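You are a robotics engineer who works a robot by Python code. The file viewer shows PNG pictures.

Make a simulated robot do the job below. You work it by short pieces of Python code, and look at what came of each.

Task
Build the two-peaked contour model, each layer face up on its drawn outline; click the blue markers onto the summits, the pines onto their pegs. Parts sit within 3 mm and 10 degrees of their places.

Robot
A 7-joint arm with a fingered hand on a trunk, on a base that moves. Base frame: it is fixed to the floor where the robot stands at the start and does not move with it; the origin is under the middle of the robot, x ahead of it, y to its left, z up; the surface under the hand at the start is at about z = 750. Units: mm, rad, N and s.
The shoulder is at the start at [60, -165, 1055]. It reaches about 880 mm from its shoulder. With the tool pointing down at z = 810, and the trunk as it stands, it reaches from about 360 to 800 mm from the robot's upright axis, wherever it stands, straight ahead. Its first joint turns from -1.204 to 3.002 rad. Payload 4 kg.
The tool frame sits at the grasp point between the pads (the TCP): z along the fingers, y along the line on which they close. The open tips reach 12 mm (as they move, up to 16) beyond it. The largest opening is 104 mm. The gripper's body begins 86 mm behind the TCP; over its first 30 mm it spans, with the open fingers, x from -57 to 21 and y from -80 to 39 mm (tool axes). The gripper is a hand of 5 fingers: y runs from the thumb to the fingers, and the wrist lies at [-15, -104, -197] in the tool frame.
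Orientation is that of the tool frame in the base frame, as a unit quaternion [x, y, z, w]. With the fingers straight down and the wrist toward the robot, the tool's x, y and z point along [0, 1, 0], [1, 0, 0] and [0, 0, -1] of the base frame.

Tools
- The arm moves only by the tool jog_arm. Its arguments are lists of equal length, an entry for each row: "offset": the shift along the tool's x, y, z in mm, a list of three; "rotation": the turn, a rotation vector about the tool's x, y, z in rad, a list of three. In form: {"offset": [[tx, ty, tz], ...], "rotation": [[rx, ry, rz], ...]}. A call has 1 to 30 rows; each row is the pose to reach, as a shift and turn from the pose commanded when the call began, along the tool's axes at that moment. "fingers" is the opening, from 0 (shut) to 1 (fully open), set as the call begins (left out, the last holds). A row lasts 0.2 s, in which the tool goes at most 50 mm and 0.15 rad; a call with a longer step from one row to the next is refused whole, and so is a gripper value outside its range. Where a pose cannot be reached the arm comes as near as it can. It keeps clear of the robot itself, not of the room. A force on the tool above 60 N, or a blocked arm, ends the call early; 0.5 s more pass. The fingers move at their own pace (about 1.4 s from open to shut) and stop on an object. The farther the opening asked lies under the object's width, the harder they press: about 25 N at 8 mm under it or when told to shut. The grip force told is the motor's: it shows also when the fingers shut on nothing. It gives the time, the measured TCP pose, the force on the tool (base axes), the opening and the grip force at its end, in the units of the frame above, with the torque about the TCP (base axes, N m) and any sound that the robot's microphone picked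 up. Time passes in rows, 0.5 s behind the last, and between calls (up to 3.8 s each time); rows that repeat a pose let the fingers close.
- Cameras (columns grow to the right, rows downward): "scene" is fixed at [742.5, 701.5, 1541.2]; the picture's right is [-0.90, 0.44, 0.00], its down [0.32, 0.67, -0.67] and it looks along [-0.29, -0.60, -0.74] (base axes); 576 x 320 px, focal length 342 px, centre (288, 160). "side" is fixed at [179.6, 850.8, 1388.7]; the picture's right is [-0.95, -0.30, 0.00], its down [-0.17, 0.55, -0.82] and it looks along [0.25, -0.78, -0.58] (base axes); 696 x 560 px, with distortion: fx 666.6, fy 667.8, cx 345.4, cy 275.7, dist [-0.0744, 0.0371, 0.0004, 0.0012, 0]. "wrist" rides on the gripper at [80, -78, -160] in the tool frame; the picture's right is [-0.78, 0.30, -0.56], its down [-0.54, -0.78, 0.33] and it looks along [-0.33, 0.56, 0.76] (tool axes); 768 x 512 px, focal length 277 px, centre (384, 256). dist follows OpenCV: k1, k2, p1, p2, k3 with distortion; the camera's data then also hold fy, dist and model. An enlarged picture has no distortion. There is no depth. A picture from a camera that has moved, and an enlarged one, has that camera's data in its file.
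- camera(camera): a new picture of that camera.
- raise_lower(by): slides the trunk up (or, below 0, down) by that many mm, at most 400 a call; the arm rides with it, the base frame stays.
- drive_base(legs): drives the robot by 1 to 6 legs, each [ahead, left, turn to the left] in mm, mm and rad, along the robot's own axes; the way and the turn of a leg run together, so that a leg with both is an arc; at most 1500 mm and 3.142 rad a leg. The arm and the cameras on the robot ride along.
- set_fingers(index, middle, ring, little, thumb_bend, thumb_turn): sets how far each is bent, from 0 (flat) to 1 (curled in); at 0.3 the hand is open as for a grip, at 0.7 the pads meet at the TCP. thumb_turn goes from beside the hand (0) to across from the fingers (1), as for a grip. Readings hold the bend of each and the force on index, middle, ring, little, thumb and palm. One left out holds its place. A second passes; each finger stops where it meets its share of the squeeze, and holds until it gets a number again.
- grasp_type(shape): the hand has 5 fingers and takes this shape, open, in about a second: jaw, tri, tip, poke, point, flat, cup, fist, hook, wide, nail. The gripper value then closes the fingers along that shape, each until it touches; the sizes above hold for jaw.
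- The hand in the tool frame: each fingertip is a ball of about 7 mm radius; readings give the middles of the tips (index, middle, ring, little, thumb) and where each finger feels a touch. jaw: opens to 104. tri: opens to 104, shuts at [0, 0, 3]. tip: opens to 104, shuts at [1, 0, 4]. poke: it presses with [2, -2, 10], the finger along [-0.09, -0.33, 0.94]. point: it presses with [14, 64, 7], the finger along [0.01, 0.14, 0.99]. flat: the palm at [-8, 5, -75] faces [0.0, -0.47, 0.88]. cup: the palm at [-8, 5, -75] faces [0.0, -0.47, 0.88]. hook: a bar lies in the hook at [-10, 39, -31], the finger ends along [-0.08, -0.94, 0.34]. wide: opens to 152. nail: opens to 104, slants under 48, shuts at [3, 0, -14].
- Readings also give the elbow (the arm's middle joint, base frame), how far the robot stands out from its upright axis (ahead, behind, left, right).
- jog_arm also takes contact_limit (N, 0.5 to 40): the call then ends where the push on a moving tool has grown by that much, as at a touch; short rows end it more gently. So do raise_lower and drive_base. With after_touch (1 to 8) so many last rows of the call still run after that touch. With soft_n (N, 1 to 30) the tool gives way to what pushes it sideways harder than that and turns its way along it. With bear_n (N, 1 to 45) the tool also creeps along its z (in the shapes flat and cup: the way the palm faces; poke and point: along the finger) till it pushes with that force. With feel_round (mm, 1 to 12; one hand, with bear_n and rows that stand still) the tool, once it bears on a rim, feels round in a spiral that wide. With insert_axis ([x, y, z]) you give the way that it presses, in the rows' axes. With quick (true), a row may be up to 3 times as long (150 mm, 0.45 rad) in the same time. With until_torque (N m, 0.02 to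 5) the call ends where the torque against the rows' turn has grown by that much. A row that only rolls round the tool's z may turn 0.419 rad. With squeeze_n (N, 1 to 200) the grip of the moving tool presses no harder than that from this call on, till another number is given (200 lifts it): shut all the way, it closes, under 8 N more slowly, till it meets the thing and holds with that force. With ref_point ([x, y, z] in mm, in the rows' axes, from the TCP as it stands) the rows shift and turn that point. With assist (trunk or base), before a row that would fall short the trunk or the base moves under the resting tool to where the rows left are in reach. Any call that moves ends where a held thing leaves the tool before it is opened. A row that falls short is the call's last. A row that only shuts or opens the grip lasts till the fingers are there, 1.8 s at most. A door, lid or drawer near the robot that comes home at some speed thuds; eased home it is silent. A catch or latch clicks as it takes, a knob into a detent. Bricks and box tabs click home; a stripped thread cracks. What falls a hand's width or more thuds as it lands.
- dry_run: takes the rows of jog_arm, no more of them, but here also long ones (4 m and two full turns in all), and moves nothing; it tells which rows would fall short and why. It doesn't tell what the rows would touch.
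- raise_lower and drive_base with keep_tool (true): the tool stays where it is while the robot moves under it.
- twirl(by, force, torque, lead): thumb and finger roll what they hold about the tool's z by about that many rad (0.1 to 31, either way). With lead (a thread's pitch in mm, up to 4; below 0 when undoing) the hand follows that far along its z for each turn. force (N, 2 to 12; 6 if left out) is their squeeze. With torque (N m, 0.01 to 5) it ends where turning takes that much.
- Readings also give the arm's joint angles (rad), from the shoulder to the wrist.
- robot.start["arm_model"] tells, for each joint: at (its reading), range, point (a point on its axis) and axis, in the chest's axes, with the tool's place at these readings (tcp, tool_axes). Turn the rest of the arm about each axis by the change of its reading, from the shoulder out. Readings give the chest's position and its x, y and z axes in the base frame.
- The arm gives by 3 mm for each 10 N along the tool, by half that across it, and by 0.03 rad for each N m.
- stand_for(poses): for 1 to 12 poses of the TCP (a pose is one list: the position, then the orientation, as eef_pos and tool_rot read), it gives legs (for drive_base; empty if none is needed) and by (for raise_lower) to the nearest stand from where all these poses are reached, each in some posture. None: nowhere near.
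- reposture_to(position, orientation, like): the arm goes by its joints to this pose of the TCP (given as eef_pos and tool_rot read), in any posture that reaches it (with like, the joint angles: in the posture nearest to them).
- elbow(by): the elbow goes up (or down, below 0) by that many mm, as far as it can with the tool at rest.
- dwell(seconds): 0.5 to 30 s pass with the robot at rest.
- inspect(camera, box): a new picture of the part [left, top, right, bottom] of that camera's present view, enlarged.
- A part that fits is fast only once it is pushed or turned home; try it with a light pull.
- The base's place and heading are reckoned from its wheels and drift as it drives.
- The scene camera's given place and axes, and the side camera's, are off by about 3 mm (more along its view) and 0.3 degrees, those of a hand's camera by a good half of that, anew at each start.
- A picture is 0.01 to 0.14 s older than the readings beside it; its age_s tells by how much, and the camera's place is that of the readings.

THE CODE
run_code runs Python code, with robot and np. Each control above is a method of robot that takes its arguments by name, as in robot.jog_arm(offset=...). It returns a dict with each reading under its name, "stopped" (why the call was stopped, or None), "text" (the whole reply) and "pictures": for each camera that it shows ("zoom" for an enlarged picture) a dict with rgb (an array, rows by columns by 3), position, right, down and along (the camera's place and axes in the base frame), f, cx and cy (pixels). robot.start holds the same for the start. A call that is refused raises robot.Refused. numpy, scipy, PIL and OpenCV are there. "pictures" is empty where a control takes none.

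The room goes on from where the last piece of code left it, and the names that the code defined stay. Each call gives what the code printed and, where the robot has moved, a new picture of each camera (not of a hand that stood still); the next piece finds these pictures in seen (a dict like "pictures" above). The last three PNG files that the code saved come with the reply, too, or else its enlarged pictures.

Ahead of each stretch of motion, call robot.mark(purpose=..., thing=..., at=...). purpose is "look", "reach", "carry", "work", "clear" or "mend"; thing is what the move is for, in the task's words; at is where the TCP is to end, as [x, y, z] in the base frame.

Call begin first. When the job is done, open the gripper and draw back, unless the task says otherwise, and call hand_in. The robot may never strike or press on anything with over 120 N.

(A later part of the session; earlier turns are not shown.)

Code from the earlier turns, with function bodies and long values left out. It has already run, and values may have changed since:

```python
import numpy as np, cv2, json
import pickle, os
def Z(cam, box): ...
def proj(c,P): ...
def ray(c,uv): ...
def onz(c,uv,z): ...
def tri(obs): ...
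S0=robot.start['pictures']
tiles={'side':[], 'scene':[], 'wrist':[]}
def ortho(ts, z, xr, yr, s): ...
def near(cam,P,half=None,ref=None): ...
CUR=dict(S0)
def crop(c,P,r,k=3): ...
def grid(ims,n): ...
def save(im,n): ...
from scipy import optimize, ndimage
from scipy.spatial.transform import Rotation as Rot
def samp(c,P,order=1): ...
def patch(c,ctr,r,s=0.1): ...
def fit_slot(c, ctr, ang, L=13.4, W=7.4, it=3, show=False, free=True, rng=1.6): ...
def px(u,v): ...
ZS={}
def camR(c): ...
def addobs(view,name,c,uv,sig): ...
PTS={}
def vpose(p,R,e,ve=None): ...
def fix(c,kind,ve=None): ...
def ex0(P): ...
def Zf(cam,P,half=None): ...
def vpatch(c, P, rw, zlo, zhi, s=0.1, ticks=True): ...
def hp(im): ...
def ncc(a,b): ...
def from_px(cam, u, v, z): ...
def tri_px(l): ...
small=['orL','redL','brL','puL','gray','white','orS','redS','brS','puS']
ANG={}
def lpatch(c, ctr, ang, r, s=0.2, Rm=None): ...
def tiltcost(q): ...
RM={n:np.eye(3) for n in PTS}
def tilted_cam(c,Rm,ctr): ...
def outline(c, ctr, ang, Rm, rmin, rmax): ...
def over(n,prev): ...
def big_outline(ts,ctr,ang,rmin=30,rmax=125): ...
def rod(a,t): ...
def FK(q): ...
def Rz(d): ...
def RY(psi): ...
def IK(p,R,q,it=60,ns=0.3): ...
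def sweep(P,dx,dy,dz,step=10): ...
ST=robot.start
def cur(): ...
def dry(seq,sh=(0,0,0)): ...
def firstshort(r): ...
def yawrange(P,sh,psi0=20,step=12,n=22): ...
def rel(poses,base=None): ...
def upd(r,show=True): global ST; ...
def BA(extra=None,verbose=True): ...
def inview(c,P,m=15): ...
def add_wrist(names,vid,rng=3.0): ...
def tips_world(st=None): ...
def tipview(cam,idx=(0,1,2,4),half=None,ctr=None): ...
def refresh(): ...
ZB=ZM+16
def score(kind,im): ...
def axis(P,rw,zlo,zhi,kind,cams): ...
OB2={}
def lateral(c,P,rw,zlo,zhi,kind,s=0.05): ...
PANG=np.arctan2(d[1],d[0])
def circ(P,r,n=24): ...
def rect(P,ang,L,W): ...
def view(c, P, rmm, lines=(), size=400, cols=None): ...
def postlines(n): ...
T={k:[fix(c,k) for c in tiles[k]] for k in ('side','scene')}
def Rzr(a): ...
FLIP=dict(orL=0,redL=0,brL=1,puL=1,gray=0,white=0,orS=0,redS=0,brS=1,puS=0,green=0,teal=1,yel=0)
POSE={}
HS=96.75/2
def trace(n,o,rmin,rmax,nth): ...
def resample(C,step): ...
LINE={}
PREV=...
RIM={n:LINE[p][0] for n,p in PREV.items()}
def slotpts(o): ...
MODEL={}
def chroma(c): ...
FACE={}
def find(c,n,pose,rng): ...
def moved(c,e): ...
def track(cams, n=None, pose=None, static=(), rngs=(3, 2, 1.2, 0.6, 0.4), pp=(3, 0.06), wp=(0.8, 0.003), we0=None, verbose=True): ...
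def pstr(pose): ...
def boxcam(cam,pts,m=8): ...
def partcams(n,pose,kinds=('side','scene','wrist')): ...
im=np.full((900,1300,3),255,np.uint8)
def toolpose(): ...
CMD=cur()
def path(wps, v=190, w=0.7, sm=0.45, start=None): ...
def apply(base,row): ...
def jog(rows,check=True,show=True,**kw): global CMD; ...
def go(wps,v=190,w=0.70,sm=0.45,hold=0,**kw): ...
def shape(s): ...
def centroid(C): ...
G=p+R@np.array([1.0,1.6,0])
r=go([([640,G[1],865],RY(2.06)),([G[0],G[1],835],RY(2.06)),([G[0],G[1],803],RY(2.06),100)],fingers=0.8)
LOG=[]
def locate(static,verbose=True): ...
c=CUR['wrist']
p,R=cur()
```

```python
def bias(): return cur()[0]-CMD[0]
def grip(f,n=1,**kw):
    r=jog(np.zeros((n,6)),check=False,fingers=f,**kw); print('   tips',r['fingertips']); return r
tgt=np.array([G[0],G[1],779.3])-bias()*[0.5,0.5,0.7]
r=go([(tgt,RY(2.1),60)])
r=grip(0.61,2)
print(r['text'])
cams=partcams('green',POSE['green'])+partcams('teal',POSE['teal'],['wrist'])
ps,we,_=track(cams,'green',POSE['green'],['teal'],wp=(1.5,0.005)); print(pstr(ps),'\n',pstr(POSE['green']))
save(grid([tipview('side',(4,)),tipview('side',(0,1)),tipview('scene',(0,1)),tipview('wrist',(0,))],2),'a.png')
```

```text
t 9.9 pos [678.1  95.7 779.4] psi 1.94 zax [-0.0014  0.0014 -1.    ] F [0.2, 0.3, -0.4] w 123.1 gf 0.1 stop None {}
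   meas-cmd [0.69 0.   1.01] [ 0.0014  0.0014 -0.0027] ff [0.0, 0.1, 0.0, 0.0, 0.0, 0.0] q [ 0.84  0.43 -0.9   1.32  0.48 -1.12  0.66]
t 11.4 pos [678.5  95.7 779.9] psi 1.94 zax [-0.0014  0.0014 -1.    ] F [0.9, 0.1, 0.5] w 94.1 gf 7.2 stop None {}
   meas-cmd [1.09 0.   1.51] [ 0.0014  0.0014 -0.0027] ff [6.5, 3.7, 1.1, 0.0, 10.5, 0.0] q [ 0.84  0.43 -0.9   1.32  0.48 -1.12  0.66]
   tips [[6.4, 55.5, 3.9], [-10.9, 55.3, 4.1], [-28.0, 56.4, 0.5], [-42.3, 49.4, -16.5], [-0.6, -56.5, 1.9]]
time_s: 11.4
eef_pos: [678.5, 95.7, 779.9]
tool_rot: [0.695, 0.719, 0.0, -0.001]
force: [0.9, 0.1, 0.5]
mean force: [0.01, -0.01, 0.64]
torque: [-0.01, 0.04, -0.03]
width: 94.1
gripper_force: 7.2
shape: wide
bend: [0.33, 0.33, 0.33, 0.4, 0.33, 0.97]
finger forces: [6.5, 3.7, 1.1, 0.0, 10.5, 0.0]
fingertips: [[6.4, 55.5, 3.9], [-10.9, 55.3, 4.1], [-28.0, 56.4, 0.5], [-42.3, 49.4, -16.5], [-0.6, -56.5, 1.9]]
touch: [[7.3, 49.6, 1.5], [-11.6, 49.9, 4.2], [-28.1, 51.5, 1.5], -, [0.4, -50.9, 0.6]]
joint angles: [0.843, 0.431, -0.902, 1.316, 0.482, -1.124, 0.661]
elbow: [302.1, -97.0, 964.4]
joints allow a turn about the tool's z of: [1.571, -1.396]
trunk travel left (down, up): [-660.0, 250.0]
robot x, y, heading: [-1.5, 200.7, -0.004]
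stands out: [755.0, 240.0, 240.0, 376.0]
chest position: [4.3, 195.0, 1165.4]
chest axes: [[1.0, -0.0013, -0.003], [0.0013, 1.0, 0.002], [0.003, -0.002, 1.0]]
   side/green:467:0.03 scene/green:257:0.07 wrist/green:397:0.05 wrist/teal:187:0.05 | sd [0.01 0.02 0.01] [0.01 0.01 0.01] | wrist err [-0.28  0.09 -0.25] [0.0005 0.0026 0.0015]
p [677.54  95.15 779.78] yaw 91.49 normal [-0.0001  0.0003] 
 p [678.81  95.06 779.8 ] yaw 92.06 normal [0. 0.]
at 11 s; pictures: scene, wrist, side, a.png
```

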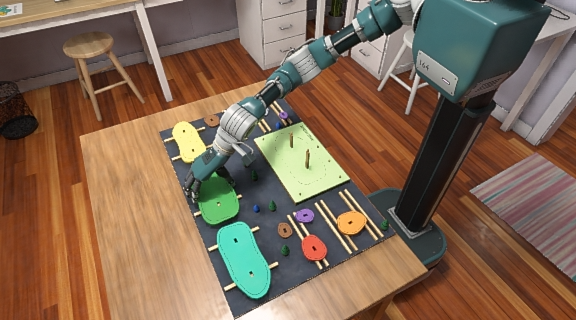

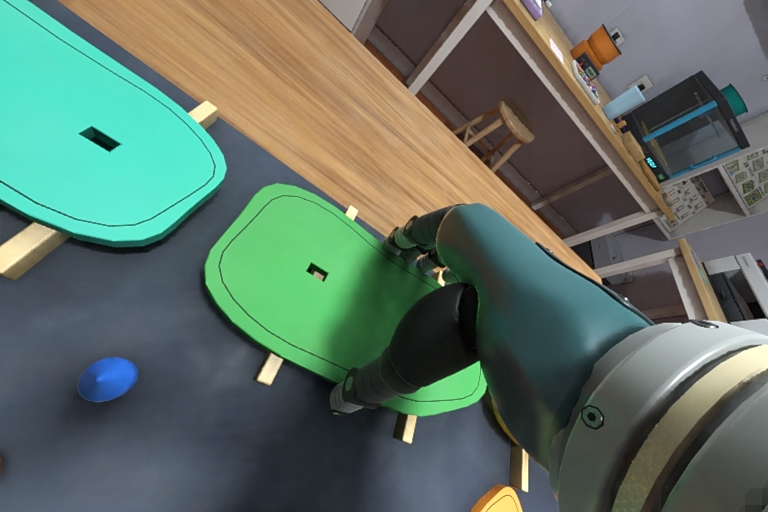

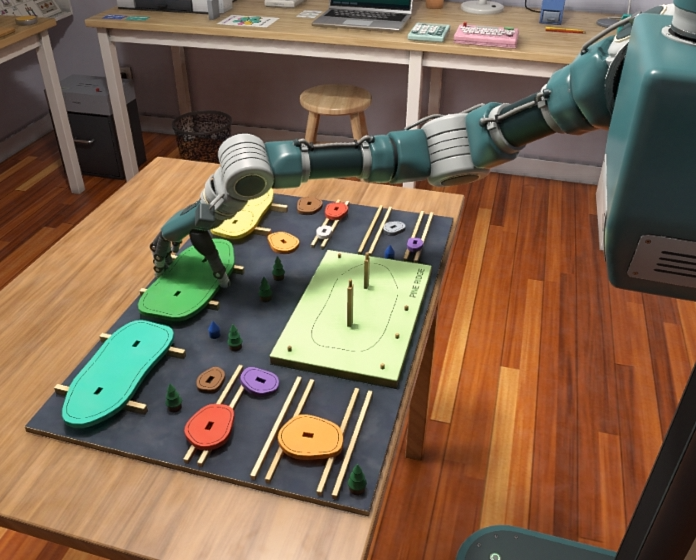

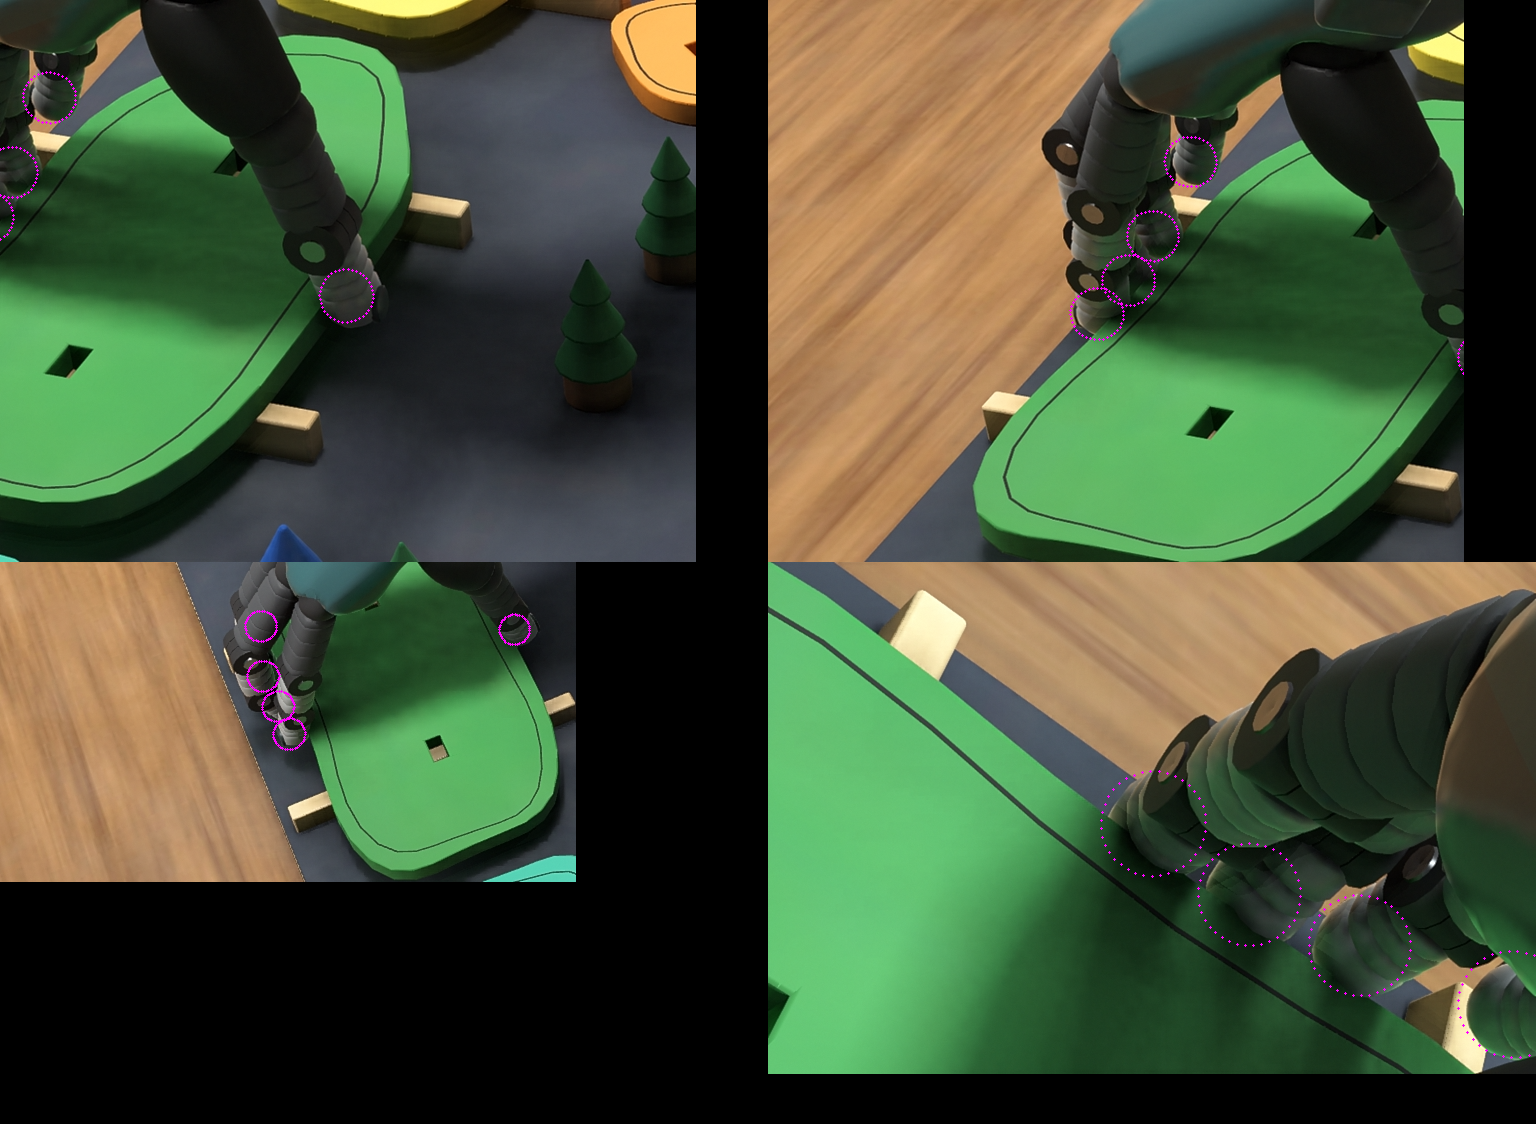

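```python
def inhand(ps): return CMD[1].T@(ps[0]-CMD[0]),CMD[1].T@ps[1]
def toolfor(H,part):
    R=part[1]@H[1].T; return part[0]-R@H[0],R
def partat(H): return CMD[0]+CMD[1]@H[0],CMD[1]@H[1]
LEVEL=dict(green=1,teal=2,yel=3,orL=4,redL=5,brL=6,puL=7,gray=8,white=9,orS=4,redS=5,brS=6,puS=7)
def home(n,z=None):
    xy=POSE['board'][0] if n in('green','teal','yel') else OB2['postA' if n in('orL','redL','brL','puL','gray','white') else 'postB']
    return np.array([xy[0],xy[1],ZB+8*LEVEL[n] if z is None else z]),Rzr(PANG)
H=inhand(ps); tp,tR=toolfor(H,home('green',ZB+80+8+4))
robot.mark(purpose='carry',thing='green layer onto its outline on the board',at=toolfor(H,home('green'))[0].round(1).tolist())
p0=CMD[0]
r=go([(p0,CMD[1]),(p0+[0,0,35],CMD[1],110),(np.r_[p0[:2]*0.7+tp[:2]*0.3,tp[2]+16],tR),(tp+[0,0,14],tR),(tp,tR,60)],fingers=0.58,hold=1)
def measure(n,H,static,rngs=(3,2,1.2,0.6,0.4),wp=(1.2,0.004),pic=True):
    refresh(); p0=partat(H); cams=partcams(n,p0)
    for s_ in static: cams+=partcams(s_,POSE[s_],['wrist'])
    ps,we,st=track(cams,n,p0,static,rngs=rngs,wp=wp); hp_=home(n)
    e=Rot.from_matrix(ps[1]@hp_[1].T).as_rotvec()
    # error of the slot's lower mouth against the post
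    low=ps[0]-8*ps[1][:,2]
    print(n,pstr(ps),'| off xy (low)',np.round((low-hp_[0])[:2],2),'rot deg',np.round(np.degrees(e),2),'| vs predicted',np.round(ps[0]-p0[0],2))
    if pic:
        ims=[]
        for kind,c in cams[:len(cams) if not static else None]:
            cc=moved(c,we) if kind=='wrist' else c
            if not inview(cc,ps[0]+ps[1]@np.array([0,0,0.]),-250): continue
            im=cc['rgb'].copy()
            for q in proj(cc,ps[0]+MODEL[n]['P']@ps[1].T):
                if np.abs(q).max()<5000: cv2.circle(im,(int(q[0]),int(q[1])),1,(255,0,255),-1)
            ims.append(cv2.resize(im,(560,int(560*im.shape[0]/im.shape[1])),interpolation=cv2.INTER_AREA))
        save(grid(ims[:6],3),'a.png')
    return ps
ps=measure('green',H,['puL','brS','orL','redL'])
```

```text
t 12.7 pos [673.1  94.3 803.8] psi 2.11 zax [-0.0014 -0.0014 -1.    ] F [0.4, -0.1, -0.7] w 87.4 gf 0.1 stop stopped in row 4: the held thing left the tool; the commanded pose is now the measured one {}
   meas-cmd [0. 0. 0.] [0. 0. 0.] ff [0.0, 0.0, 0.1, 0.0, 0.1, 0.1] q [ 0.87  0.46 -0.9   1.38  0.51 -1.18  0.67]
   side/green:24:0.15 scene/green:77:0.16 wrist/green:35:0.10 | sd [0.05 0.16 0.14] [0.11 0.24 0.07] | wrist err [-3.16 -2.21 -8.85] [0.0016 0.     0.0206]
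green p [671.07  92.31 800.78] yaw 94.04 normal [-0.1338  0.1092] | off xy (low) [269.66   9.83] rot deg [-6.45 -7.57  2.43] | vs predicted [-2.16 -1.44 -4.41]
at 13 s; pictures: scene, wrist, side, a.png
```

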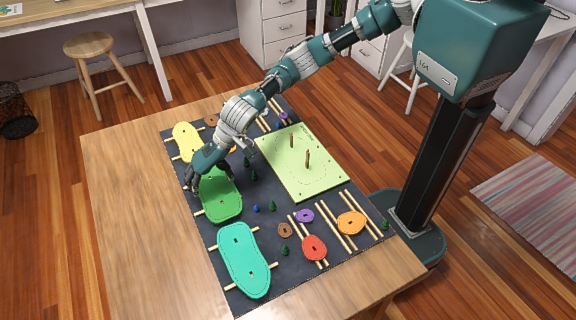

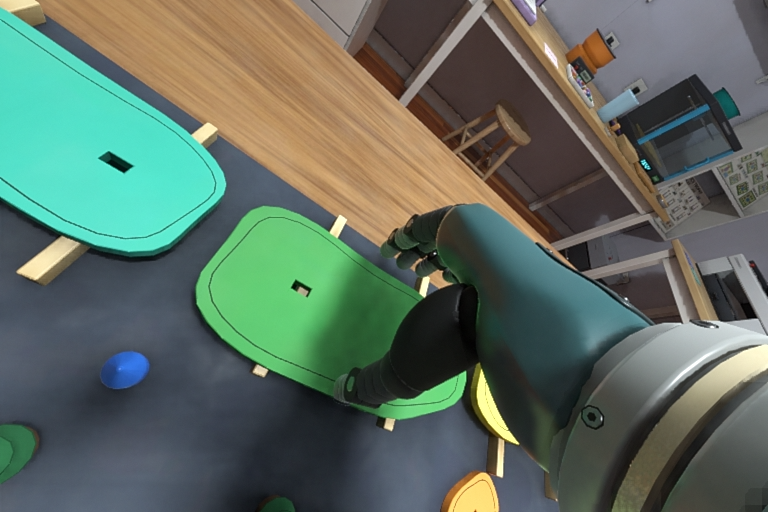

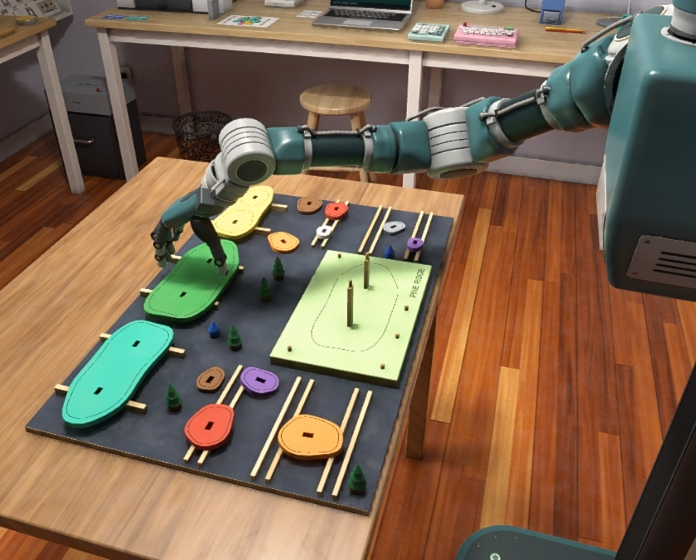

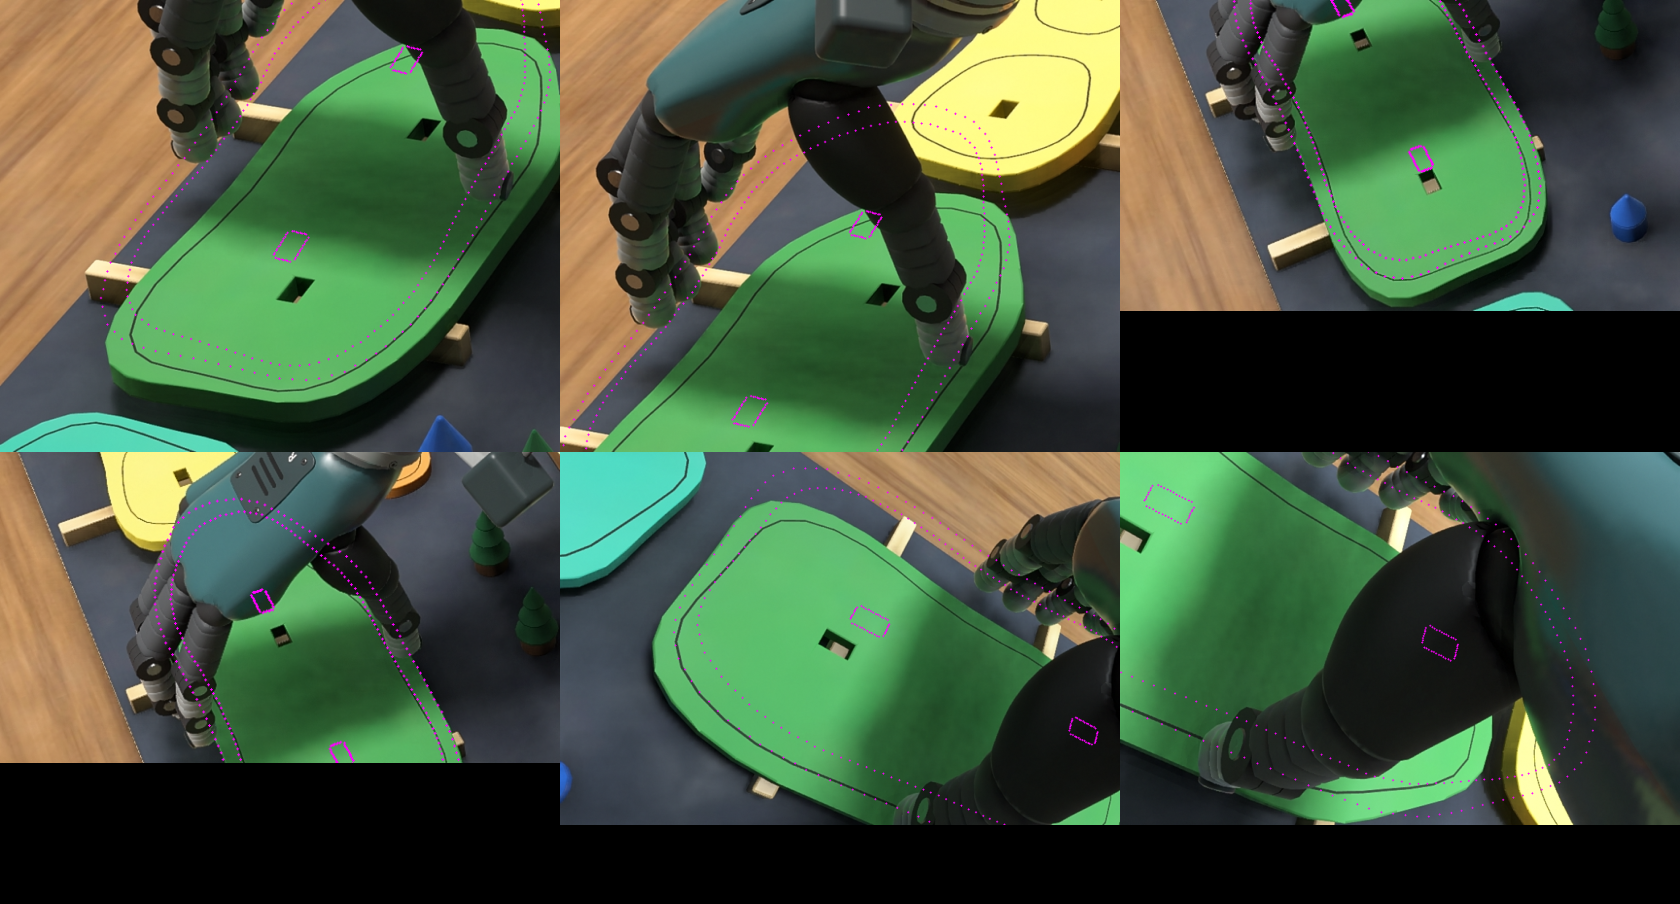

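```python
def search_flat(n,p0,dxs,dys,yaws,kinds=('side','scene')):
    cams=[boxcam(k,p0[0]+MODEL[n]['P']@p0[1].T,14) for k in kinds]; M=MODEL[n]; k=M['T']==0; best=[]
    maps=[]
    for _,c in cams:
        g=c['rgb'].astype(np.float32).sum(-1); bh=cv2.morphologyEx(g,cv2.MORPH_BLACKHAT,np.ones((7,7),np.uint8))/(cv2.blur(g,(9,9))+40)
        maps.append(cv2.GaussianBlur(np.clip(bh,0,0.4),(0,0),2.5))
    for a in yaws:
        R=Rz(a)@p0[1]; P0=M['P'][k]@R.T
        for dx in dxs:
            for dy in dys:
                s=0
                for (_,c),m in zip(cams,maps):
                    uv=proj(c,p0[0]+[dx,dy,0]+P0); s+=ndimage.map_coordinates(m,[uv[:,1],uv[:,0]],order=1).mean()
                best.append((s,dx,dy,a))
    s,dx,dy,a=max(best); print('search',s,dx,dy,a)
    return p0[0]+[dx,dy,0],Rz(a)@p0[1]
p0=search_flat('green',POSE['green'],np.arange(-20,-3,1.),np.arange(-6,6,1.),np.arange(-5,5.1,1))
ps,we,_=track(partcams('green',p0)+partcams('teal',POSE['teal'],['wrist']),'green',p0,['teal'],wp=(1.5,0.005)); print(pstr(ps))
POSE['green']=ps
print(ST['text'])
```

```text
search 0.2328622 -10.0 0.0 0.0
   side/green:605:0.03 scene/green:363:0.07 wrist/green:428:0.05 wrist/teal:194:0.07 | sd [0.01 0.01 0.01] [0.01 0.01 0.01] | wrist err [1.1  0.09 0.87] [0.0019 0.0037 0.0004]
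p [668.56  94.75 779.75] yaw 92.15 normal [-0.0004  0.0009]
time_s: 12.7
eef_pos: [673.1, 94.3, 803.8]
tool_rot: [0.694, 0.72, -0.001, 0.0]
force: [0.4, -0.1, -0.7]
torque: [-0.01, -0.03, -0.02]
width: 87.4
gripper_force: 0.1
shape: wide
bend: [0.36, 0.36, 0.36, 0.37, 0.37, 0.98]
finger forces: [0.0, 0.0, 0.1, 0.0, 0.1, 0.1]
fingertips: [[5.9, 50.6, 4.3], [-10.8, 50.9, 4.3], [-27.9, 51.4, -0.3], [-42.5, 50.5, -15.3], [0.0, -51.8, 3.0]]
joint angles: [0.867, 0.457, -0.904, 1.381, 0.506, -1.182, 0.674]
elbow: [304.2, -102.4, 968.9]
joints allow a turn about the tool's z of: [1.745, -1.571]
trunk travel left (down, up): [-660.0, 250.0]
robot x, y, heading: [-1.5, 200.7, -0.004]
stands out: [749.0, 240.0, 240.0, 384.0]
chest position: [4.7, 195.2, 1165.0]
chest axes: [[1.0, -0.0012, -0.0035], [0.0012, 1.0, 0.0019], [0.0034, -0.0019, 1.0]]
stopped in row 4: the held thing left the tool; the commanded pose is now the measured one
at 13 s; pictures: 363_zoom.png, 364_zoom.png, 365_zoom.png
```

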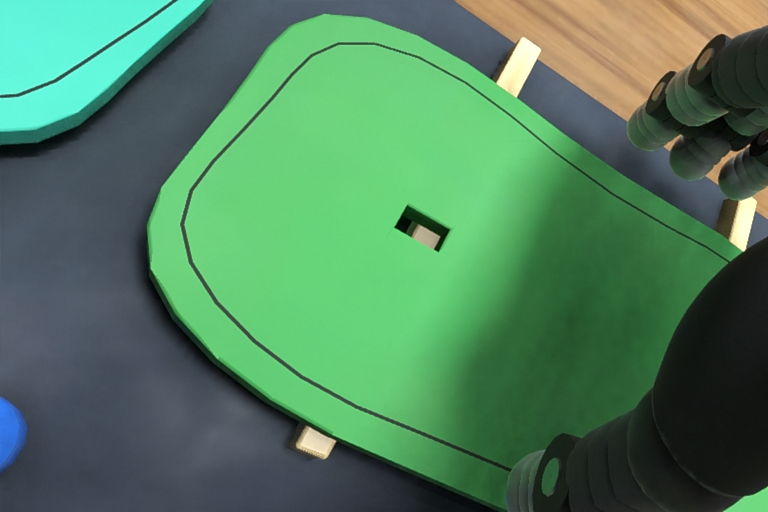

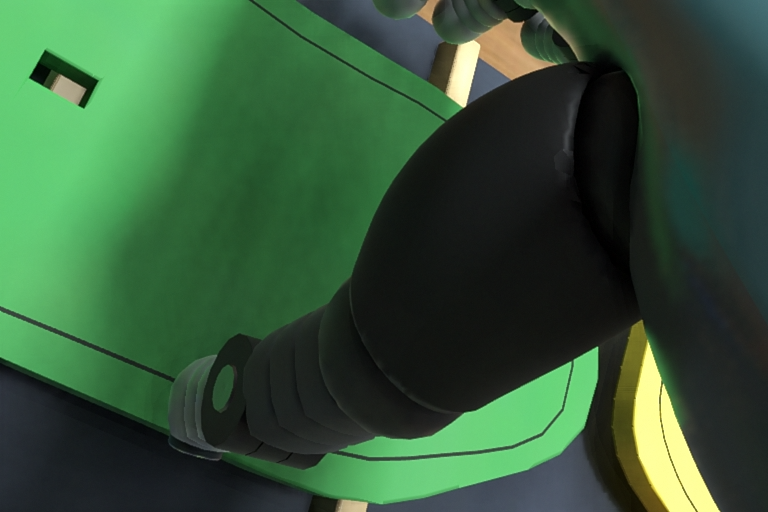

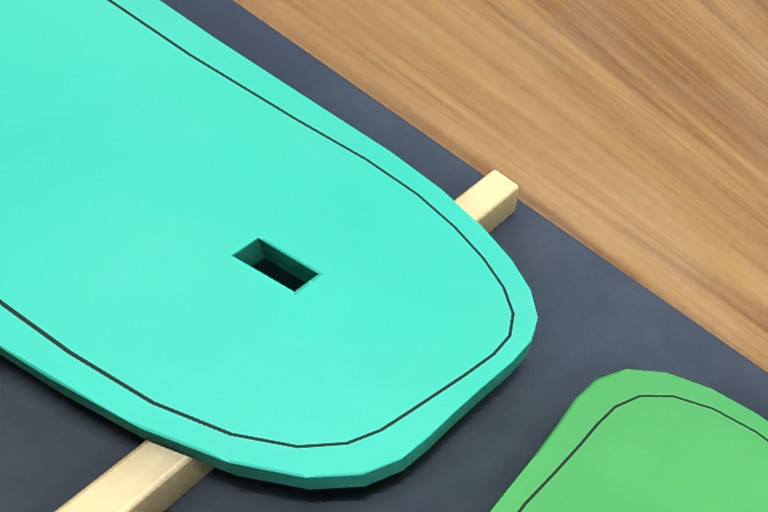

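```python
p,R=POSE['green']; G=p+R@np.array([1.0,1.8,0])
robot.mark(purpose='mend',thing='green layer, which slipped back onto its rails: grip it anew',at=[float(G[0]),float(G[1]),776.3])
r=go([([G[0],G[1],800],RY(2.1),20),([G[0],G[1],775.8],RY(2.1),45)],fingers=0.8)
print(r['fingertips'])
if abs(r['eef_pos'][2]-776.3)<1.3:
    r=grip(0.60,2); print(r['touch'])
    ps,we,_=track(partcams('green',POSE['green'])+partcams('teal',POSE['teal'],['wrist']),'green',POSE['green'],['teal'],wp=(1.5,0.005)); print(pstr(ps))
    save(grid([tipview('side',(4,)),tipview('side',(0,1)),tipview('wrist',(4,)),tipview('wrist',(0,))],2),'a.png')
```

```text
t 15.0 pos [667.1  95.  775.7] psi 2.11 zax [-0.0014 -0.0014 -1.    ] F [-0.3, 0.1, 0.3] w 121.6 gf 0.0 stop None {}
   meas-cmd [ 0.38 -0.68 -0.1 ] [-0.0014  0.0014  0.0001] ff [0.1, 0.1, 0.0, 0.0, 0.0, 0.1] q [ 0.82  0.45 -0.91  1.36  0.47 -1.13  0.69]
[[5.9, 67.1, -1.6], [-11.9, 68.4, -1.2], [-28.1, 67.8, -5.3], [-43.0, 62.3, -23.1], [-0.7, -68.2, -3.2]]
t 16.6 pos [667.   95.1 778.1] psi 2.11 zax [ 0.0028  0.0029 -1.    ] F [2.5, -0.4, 3.8] w 97.5 gf 16.8 stop None {}
   meas-cmd [ 0.28 -0.58  2.3 ] [ 0.0029 -0.0028  0.0001] ff [8.9, 4.4, 2.6, 0.0, 13.8, 0.0] q [ 0.82  0.45 -0.91  1.37  0.47 -1.13  0.69]
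   tips [[5.6, 57.2, 3.1], [-10.6, 56.9, 3.7], [-27.9, 55.5, 0.3], [-43.0, 50.2, -16.0], [0.2, -57.2, 1.6]]
[[6.6, 50.4, -0.4], [-11.2, 51.1, 4.0], [-27.9, 50.4, 0.8], None, [1.1, -49.8, -1.4]]
   side/green:458:0.03 scene/green:242:0.07 wrist/green:355:0.05 wrist/teal:187:0.06 | sd [0.01 0.02 0.02] [0.01 0.01 0.01] | wrist err [ 0.22 -0.66  0.06] [0.0007 0.0024 0.0008]
p [667.64  94.93 779.74] yaw 91.39 normal [-0.0005  0.0008]
at 17 s; pictures: scene, wrist, side, a.png
```

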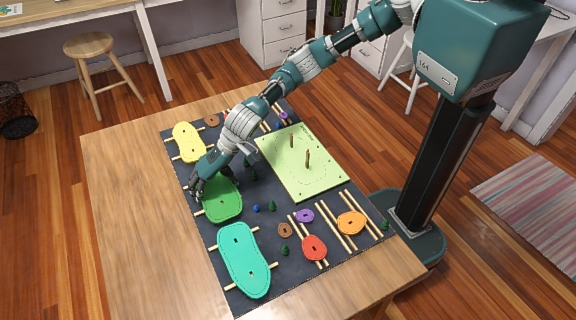

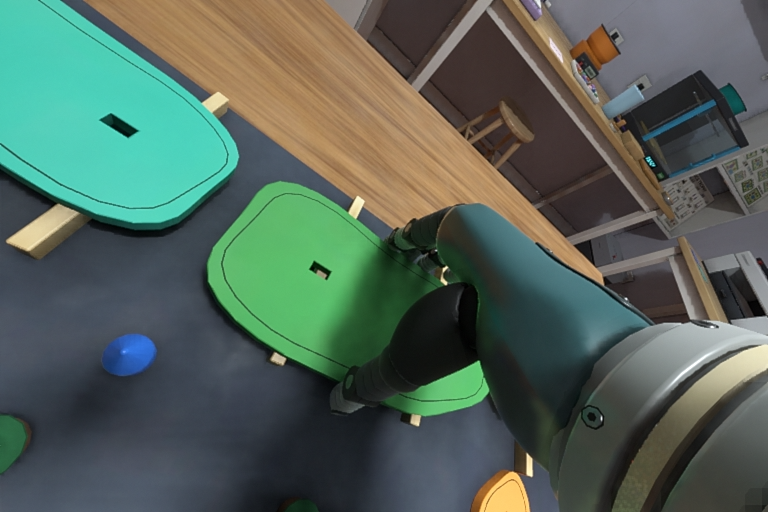

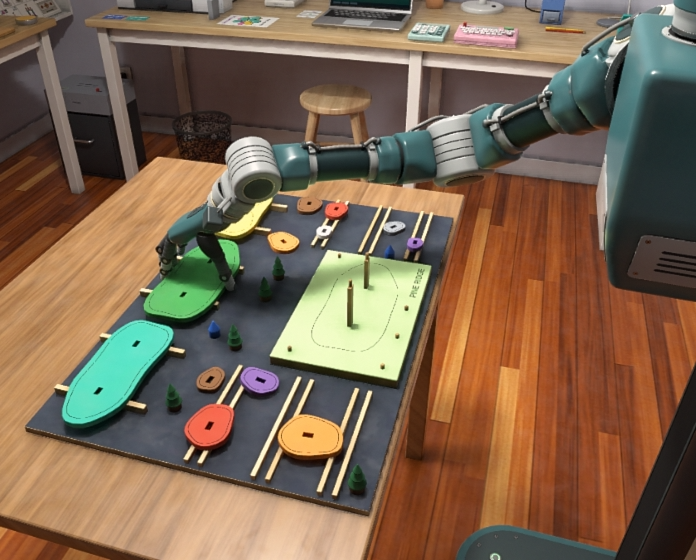

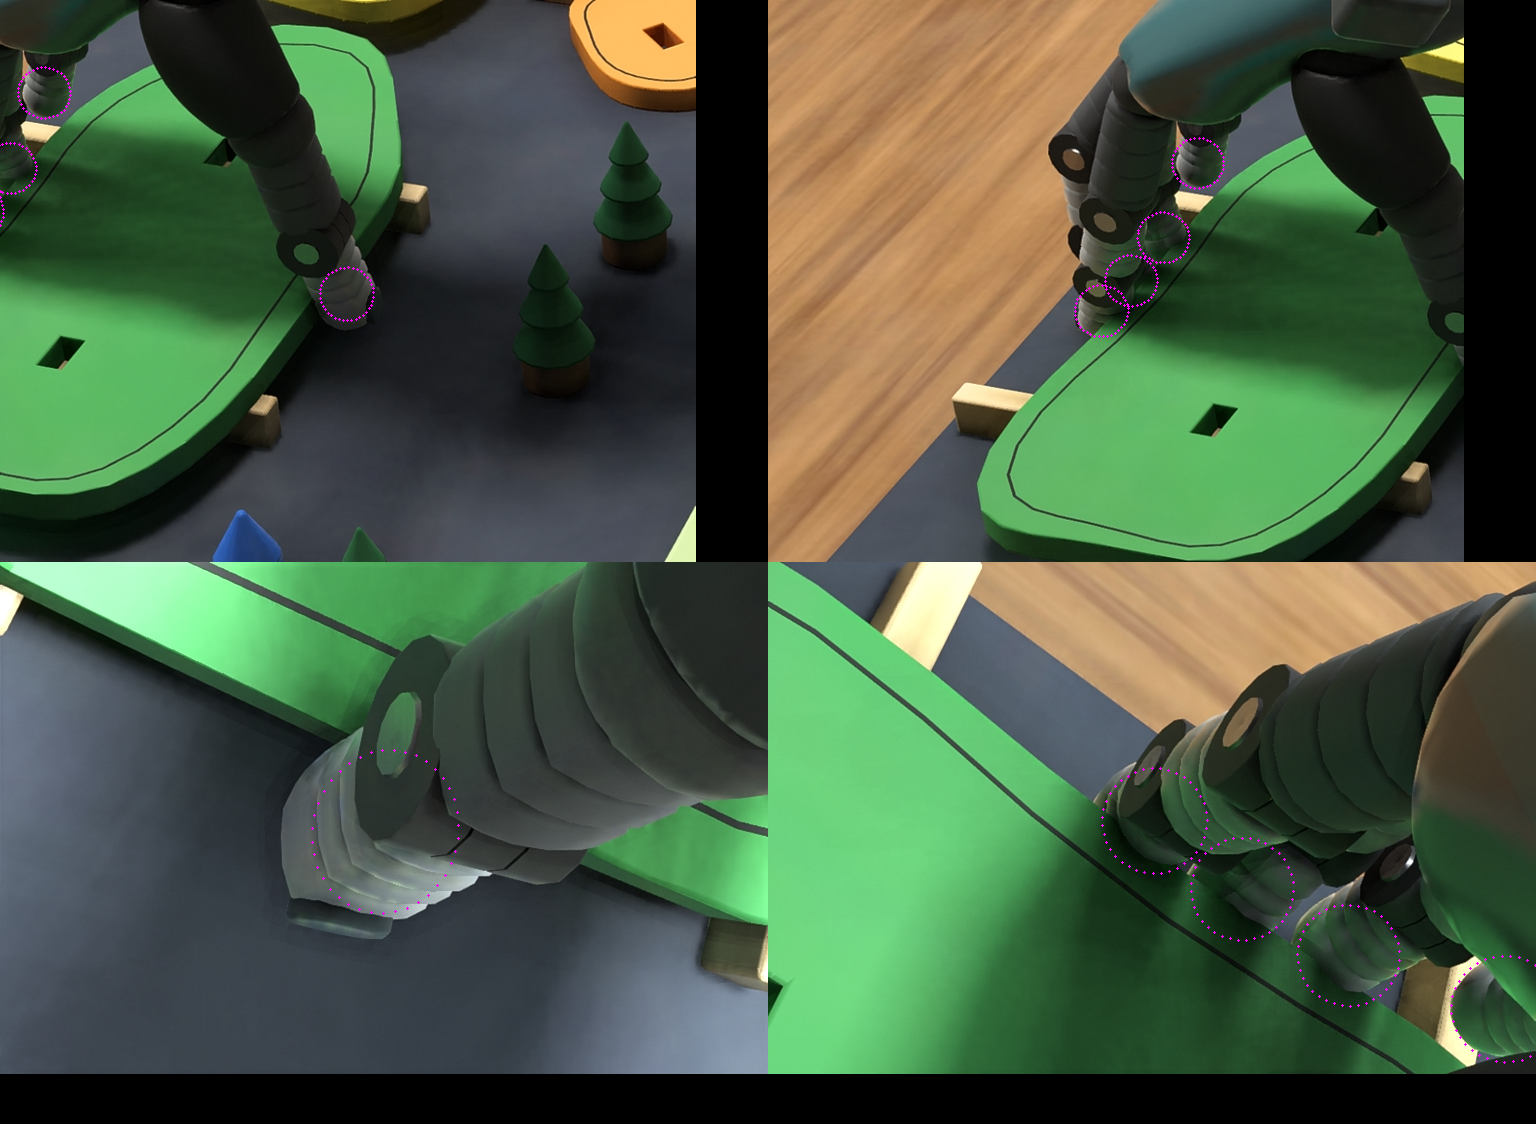

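```python
robot.mark(purpose='carry',thing='green layer onto its outline on the board',at=[401.0,82.0,787.0])
H0=(CMD[1].T@(ps[0]-cur()[0]),CMD[1].T@ps[1])
r=go([(CMD[0]+[0,0,16],CMD[1],22)],hold=1)
print(r['fingertips'],r['touch'] if 'touch' in r else None,r.get('mean force'))
ps=measure('green',H0,['teal']); H=inhand(ps); print(H[0],H0[0])
```

```text
t 18.9 pos [667.4  95.5 792.3] psi 2.11 zax [-5.7e-03 -1.0e-04 -1.0e+00] F [-0.7, 0.0, 0.4] w 90.9 gf 0.0 stop stopped in row 7: the held thing left the tool; the commanded pose is now the measured one {}
   meas-cmd [0. 0. 0.] [0. 0. 0.] ff [0.0, 0.1, 0.0, 0.0, 0.1, 0.0] q [ 0.84  0.46 -0.9   1.39  0.49 -1.17  0.68]
[[6.9, 52.5, 4.0], [-11.0, 52.6, 4.0], [-28.0, 53.7, -0.4], [-42.3, 51.3, -15.6], [0.1, -54.5, 3.3]] None None
   side/green:14:0.24 scene/green:49:0.08 wrist/green:40:0.17 wrist/teal:202:0.05 | sd [0.06 0.04 0.09] [0.07 0.22 0.06] | wrist err [-0.17  1.54 -1.32] [-0.004  -0.0038 -0.0027]
green p [664.53  94.48 792.41] yaw 93.89 normal [-0.1815  0.0271] | off xy (low) [263.5   12.65] rot deg [ -1.75 -10.43   2.05] | vs predicted [-3.51 -0.85 -1.53]
[-0.91456822 -2.90184758 -0.09614096] [-0.19295544  0.63084237 -1.6434513 ]
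at 19 s; pictures: scene, wrist, side, a.png
```

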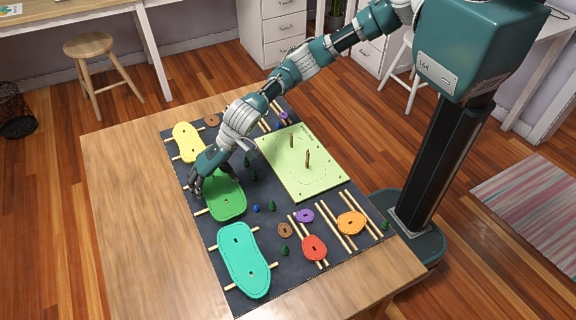

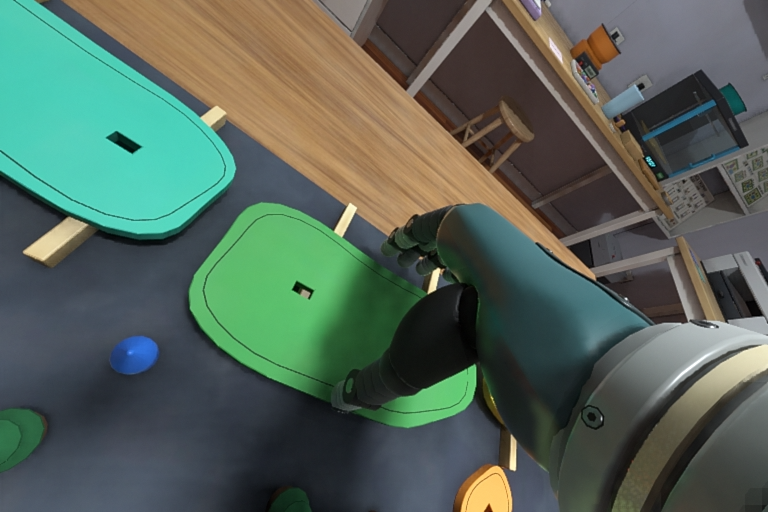

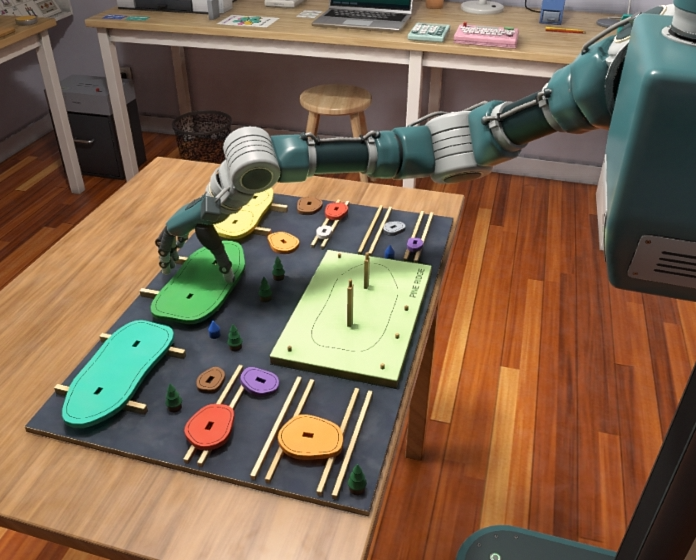

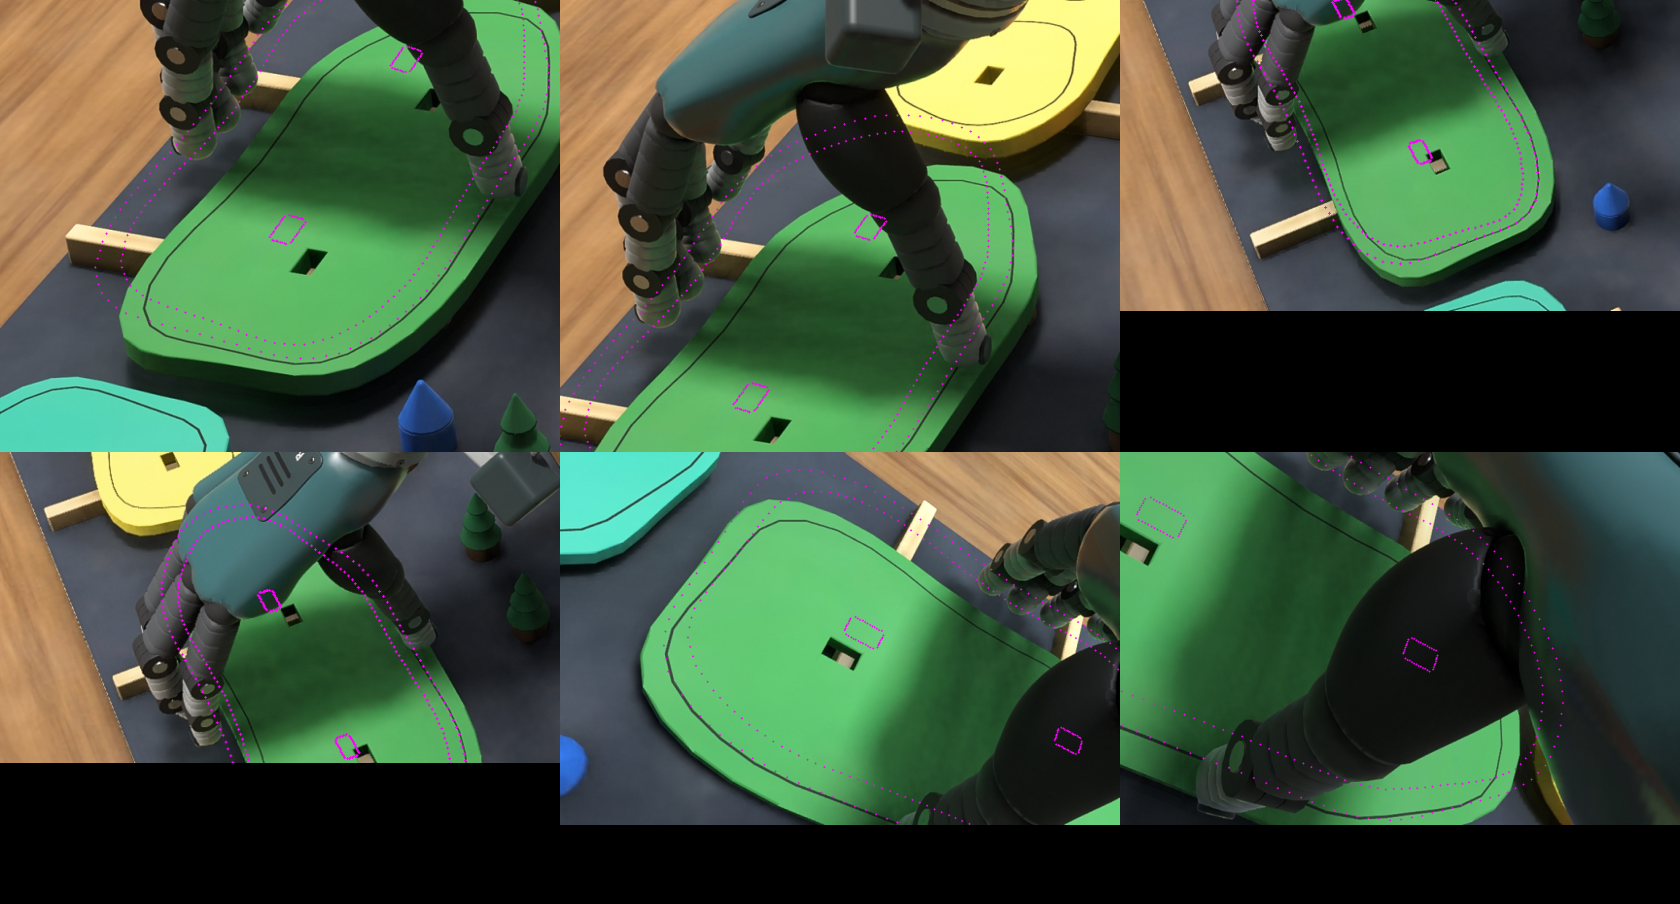

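```python
p0=search_flat('green',POSE['green'],np.arange(-20,-3,1.),np.arange(-6,6,1.),np.arange(-5,5.1,1))
ps,we,_=track(partcams('green',p0)+partcams('teal',POSE['teal'],['wrist']),'green',p0,['teal'],wp=(1.5,0.005)); print(pstr(ps))
POSE['green']=ps
def handplane(c,pose,x,yr=(-90,90),zr=(-90,20),s=0.15,st=None):
    p,R=pose; ys=np.arange(yr[1],yr[0],-s); zs=np.arange(zr[0],zr[1],s); Y,Z_=np.meshgrid(ys,zs)
    Q=p+np.stack([np.full(Y.shape,x),Y,Z_],-1)@R.T; im=np.clip(samp(c,Q)*1.6,0,255).astype(np.uint8).copy()
    for y in range(int(yr[0]),int(yr[1])+1,10):
        u=int((yr[1]-y)/s); im[::8,min(u,im.shape[1]-1)]=(255,0,255); cv2.putText(im,str(y),(u+2,12),0,0.4,(255,255,0),1)
    for z in range(int(zr[0]),int(zr[1])+1,10):
        v=int((z-zr[0])/s); im[min(v,im.shape[0]-1),::8]=(255,0,255); cv2.putText(im,str(z),(2,v-2),0,0.4,(255,255,0),1)
    for i in (0,4):
        t=(st or ST)['fingertips'][i]; cv2.circle(im,(int((yr[1]-t[1])/s),int((t[2]-zr[0])/s)),4,(0,255,255),-1)
    return im
p,R=cur(); c=Zf('side',p+[0,0,30],70)
save(np.hstack([handplane(c,cur(),14,(0,90)),handplane(c,cur(),9,(-90,0))]),'a.png')
import glob; fs=sorted(glob.glob('*.png'))+sorted(glob.glob('*.json'))[:3]; print(len(fs),fs[:3],fs[-12:]); print(os.listdir('.')[:10])
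```

```text
search 0.22506267 -11.0 0.0 1.0
   side/green:495:0.03 scene/green:314:0.07 wrist/green:368:0.05 wrist/teal:190:0.06 | sd [0.01 0.02 0.01] [0.01 0.01 0.01] | wrist err [ 1.03  0.21 -0.84] [ 0.002   0.0031 -0.0001]
p [657.02  95.47 779.78] yaw 92.89 normal [-0.0003  0.0007]
6 ['a.png', 'b.png', 'o_scene.png'] ['a.png', 'b.png', 'o_scene.png', 'o_side.png', 'o_wrist.png', 'now.json']
['now.json', '.link', 'o_scene.png', '.new', 'a.png', '.mark', 'o_wrist.png', '.shown', 'tiles0.pkl', 'printed.txt']
at 19 s; pictures: a.png
```

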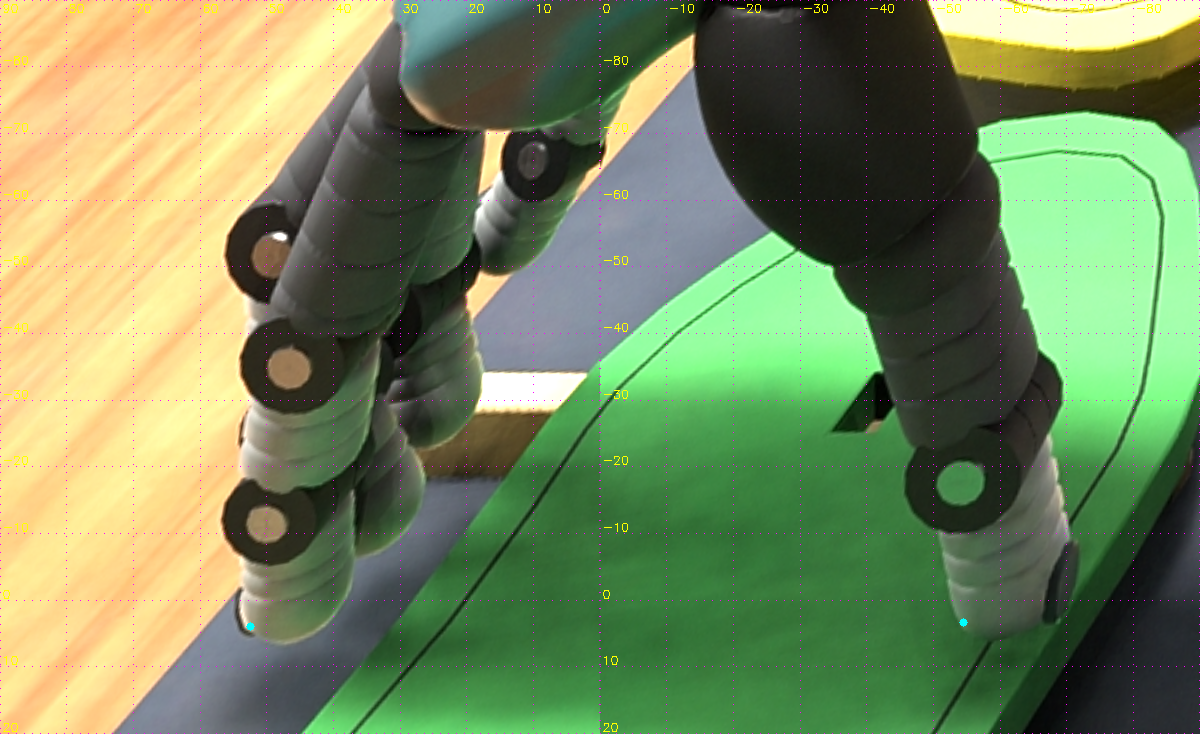

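```python
cS=Zf('side',tips_world()[4]); save(tipview('side',(4,)),'a.png')
def slant(pos,tip,dpx,xdisc=9.5):
    R=RY(2.0); T_=np.array(pos)+R@np.array(tip); uv=proj(cS,T_)[0]+dpx
    d=ray(cS,uv)[0]; o=R.T@(cS['position']-pos); d=R.T@d; t=(tip[0]+xdisc-o[0])/d[0]; J=o+d*t
    v=np.array(tip)-J; return np.round(J,1),round(np.degrees(np.arctan2(-v[1],v[2])),1),round(np.hypot(v[1],v[2]),1)
print('wide 123 free',slant([676.7,96.6,804.3],[0.5,-68.2,-3.1],[-26,-55]))
print('10 N',slant([678.5,95.7,779.9],[0,-56.5,1.9],[-35,-46]))
print('14 N',slant([667,95.1,778.1],[2,-57.2,1.6],[-40,-47]))
print('jaw open free',slant([501.8,95.5,957.4],[0.4,-58.9,2.0],np.array([-36,-70])))
print(proj(cS,tips_world()[4]))
```

```text
wide 123 free (array([ 10. , -67.7, -26.3]), np.float64(1.2), np.float64(23.2))
10 N (array([  9.5, -53.2, -18.8]), np.float64(9.1), np.float64(20.9))
14 N (array([ 11.5, -52.3, -19.1]), np.float64(13.2), np.float64(21.3))
jaw open free (array([  9.9, -53.6, -19.9]), np.float64(13.5), np.float64(22.5))
[[349.0717247  295.00734482]]
at 19 s; pictures: a.png
```

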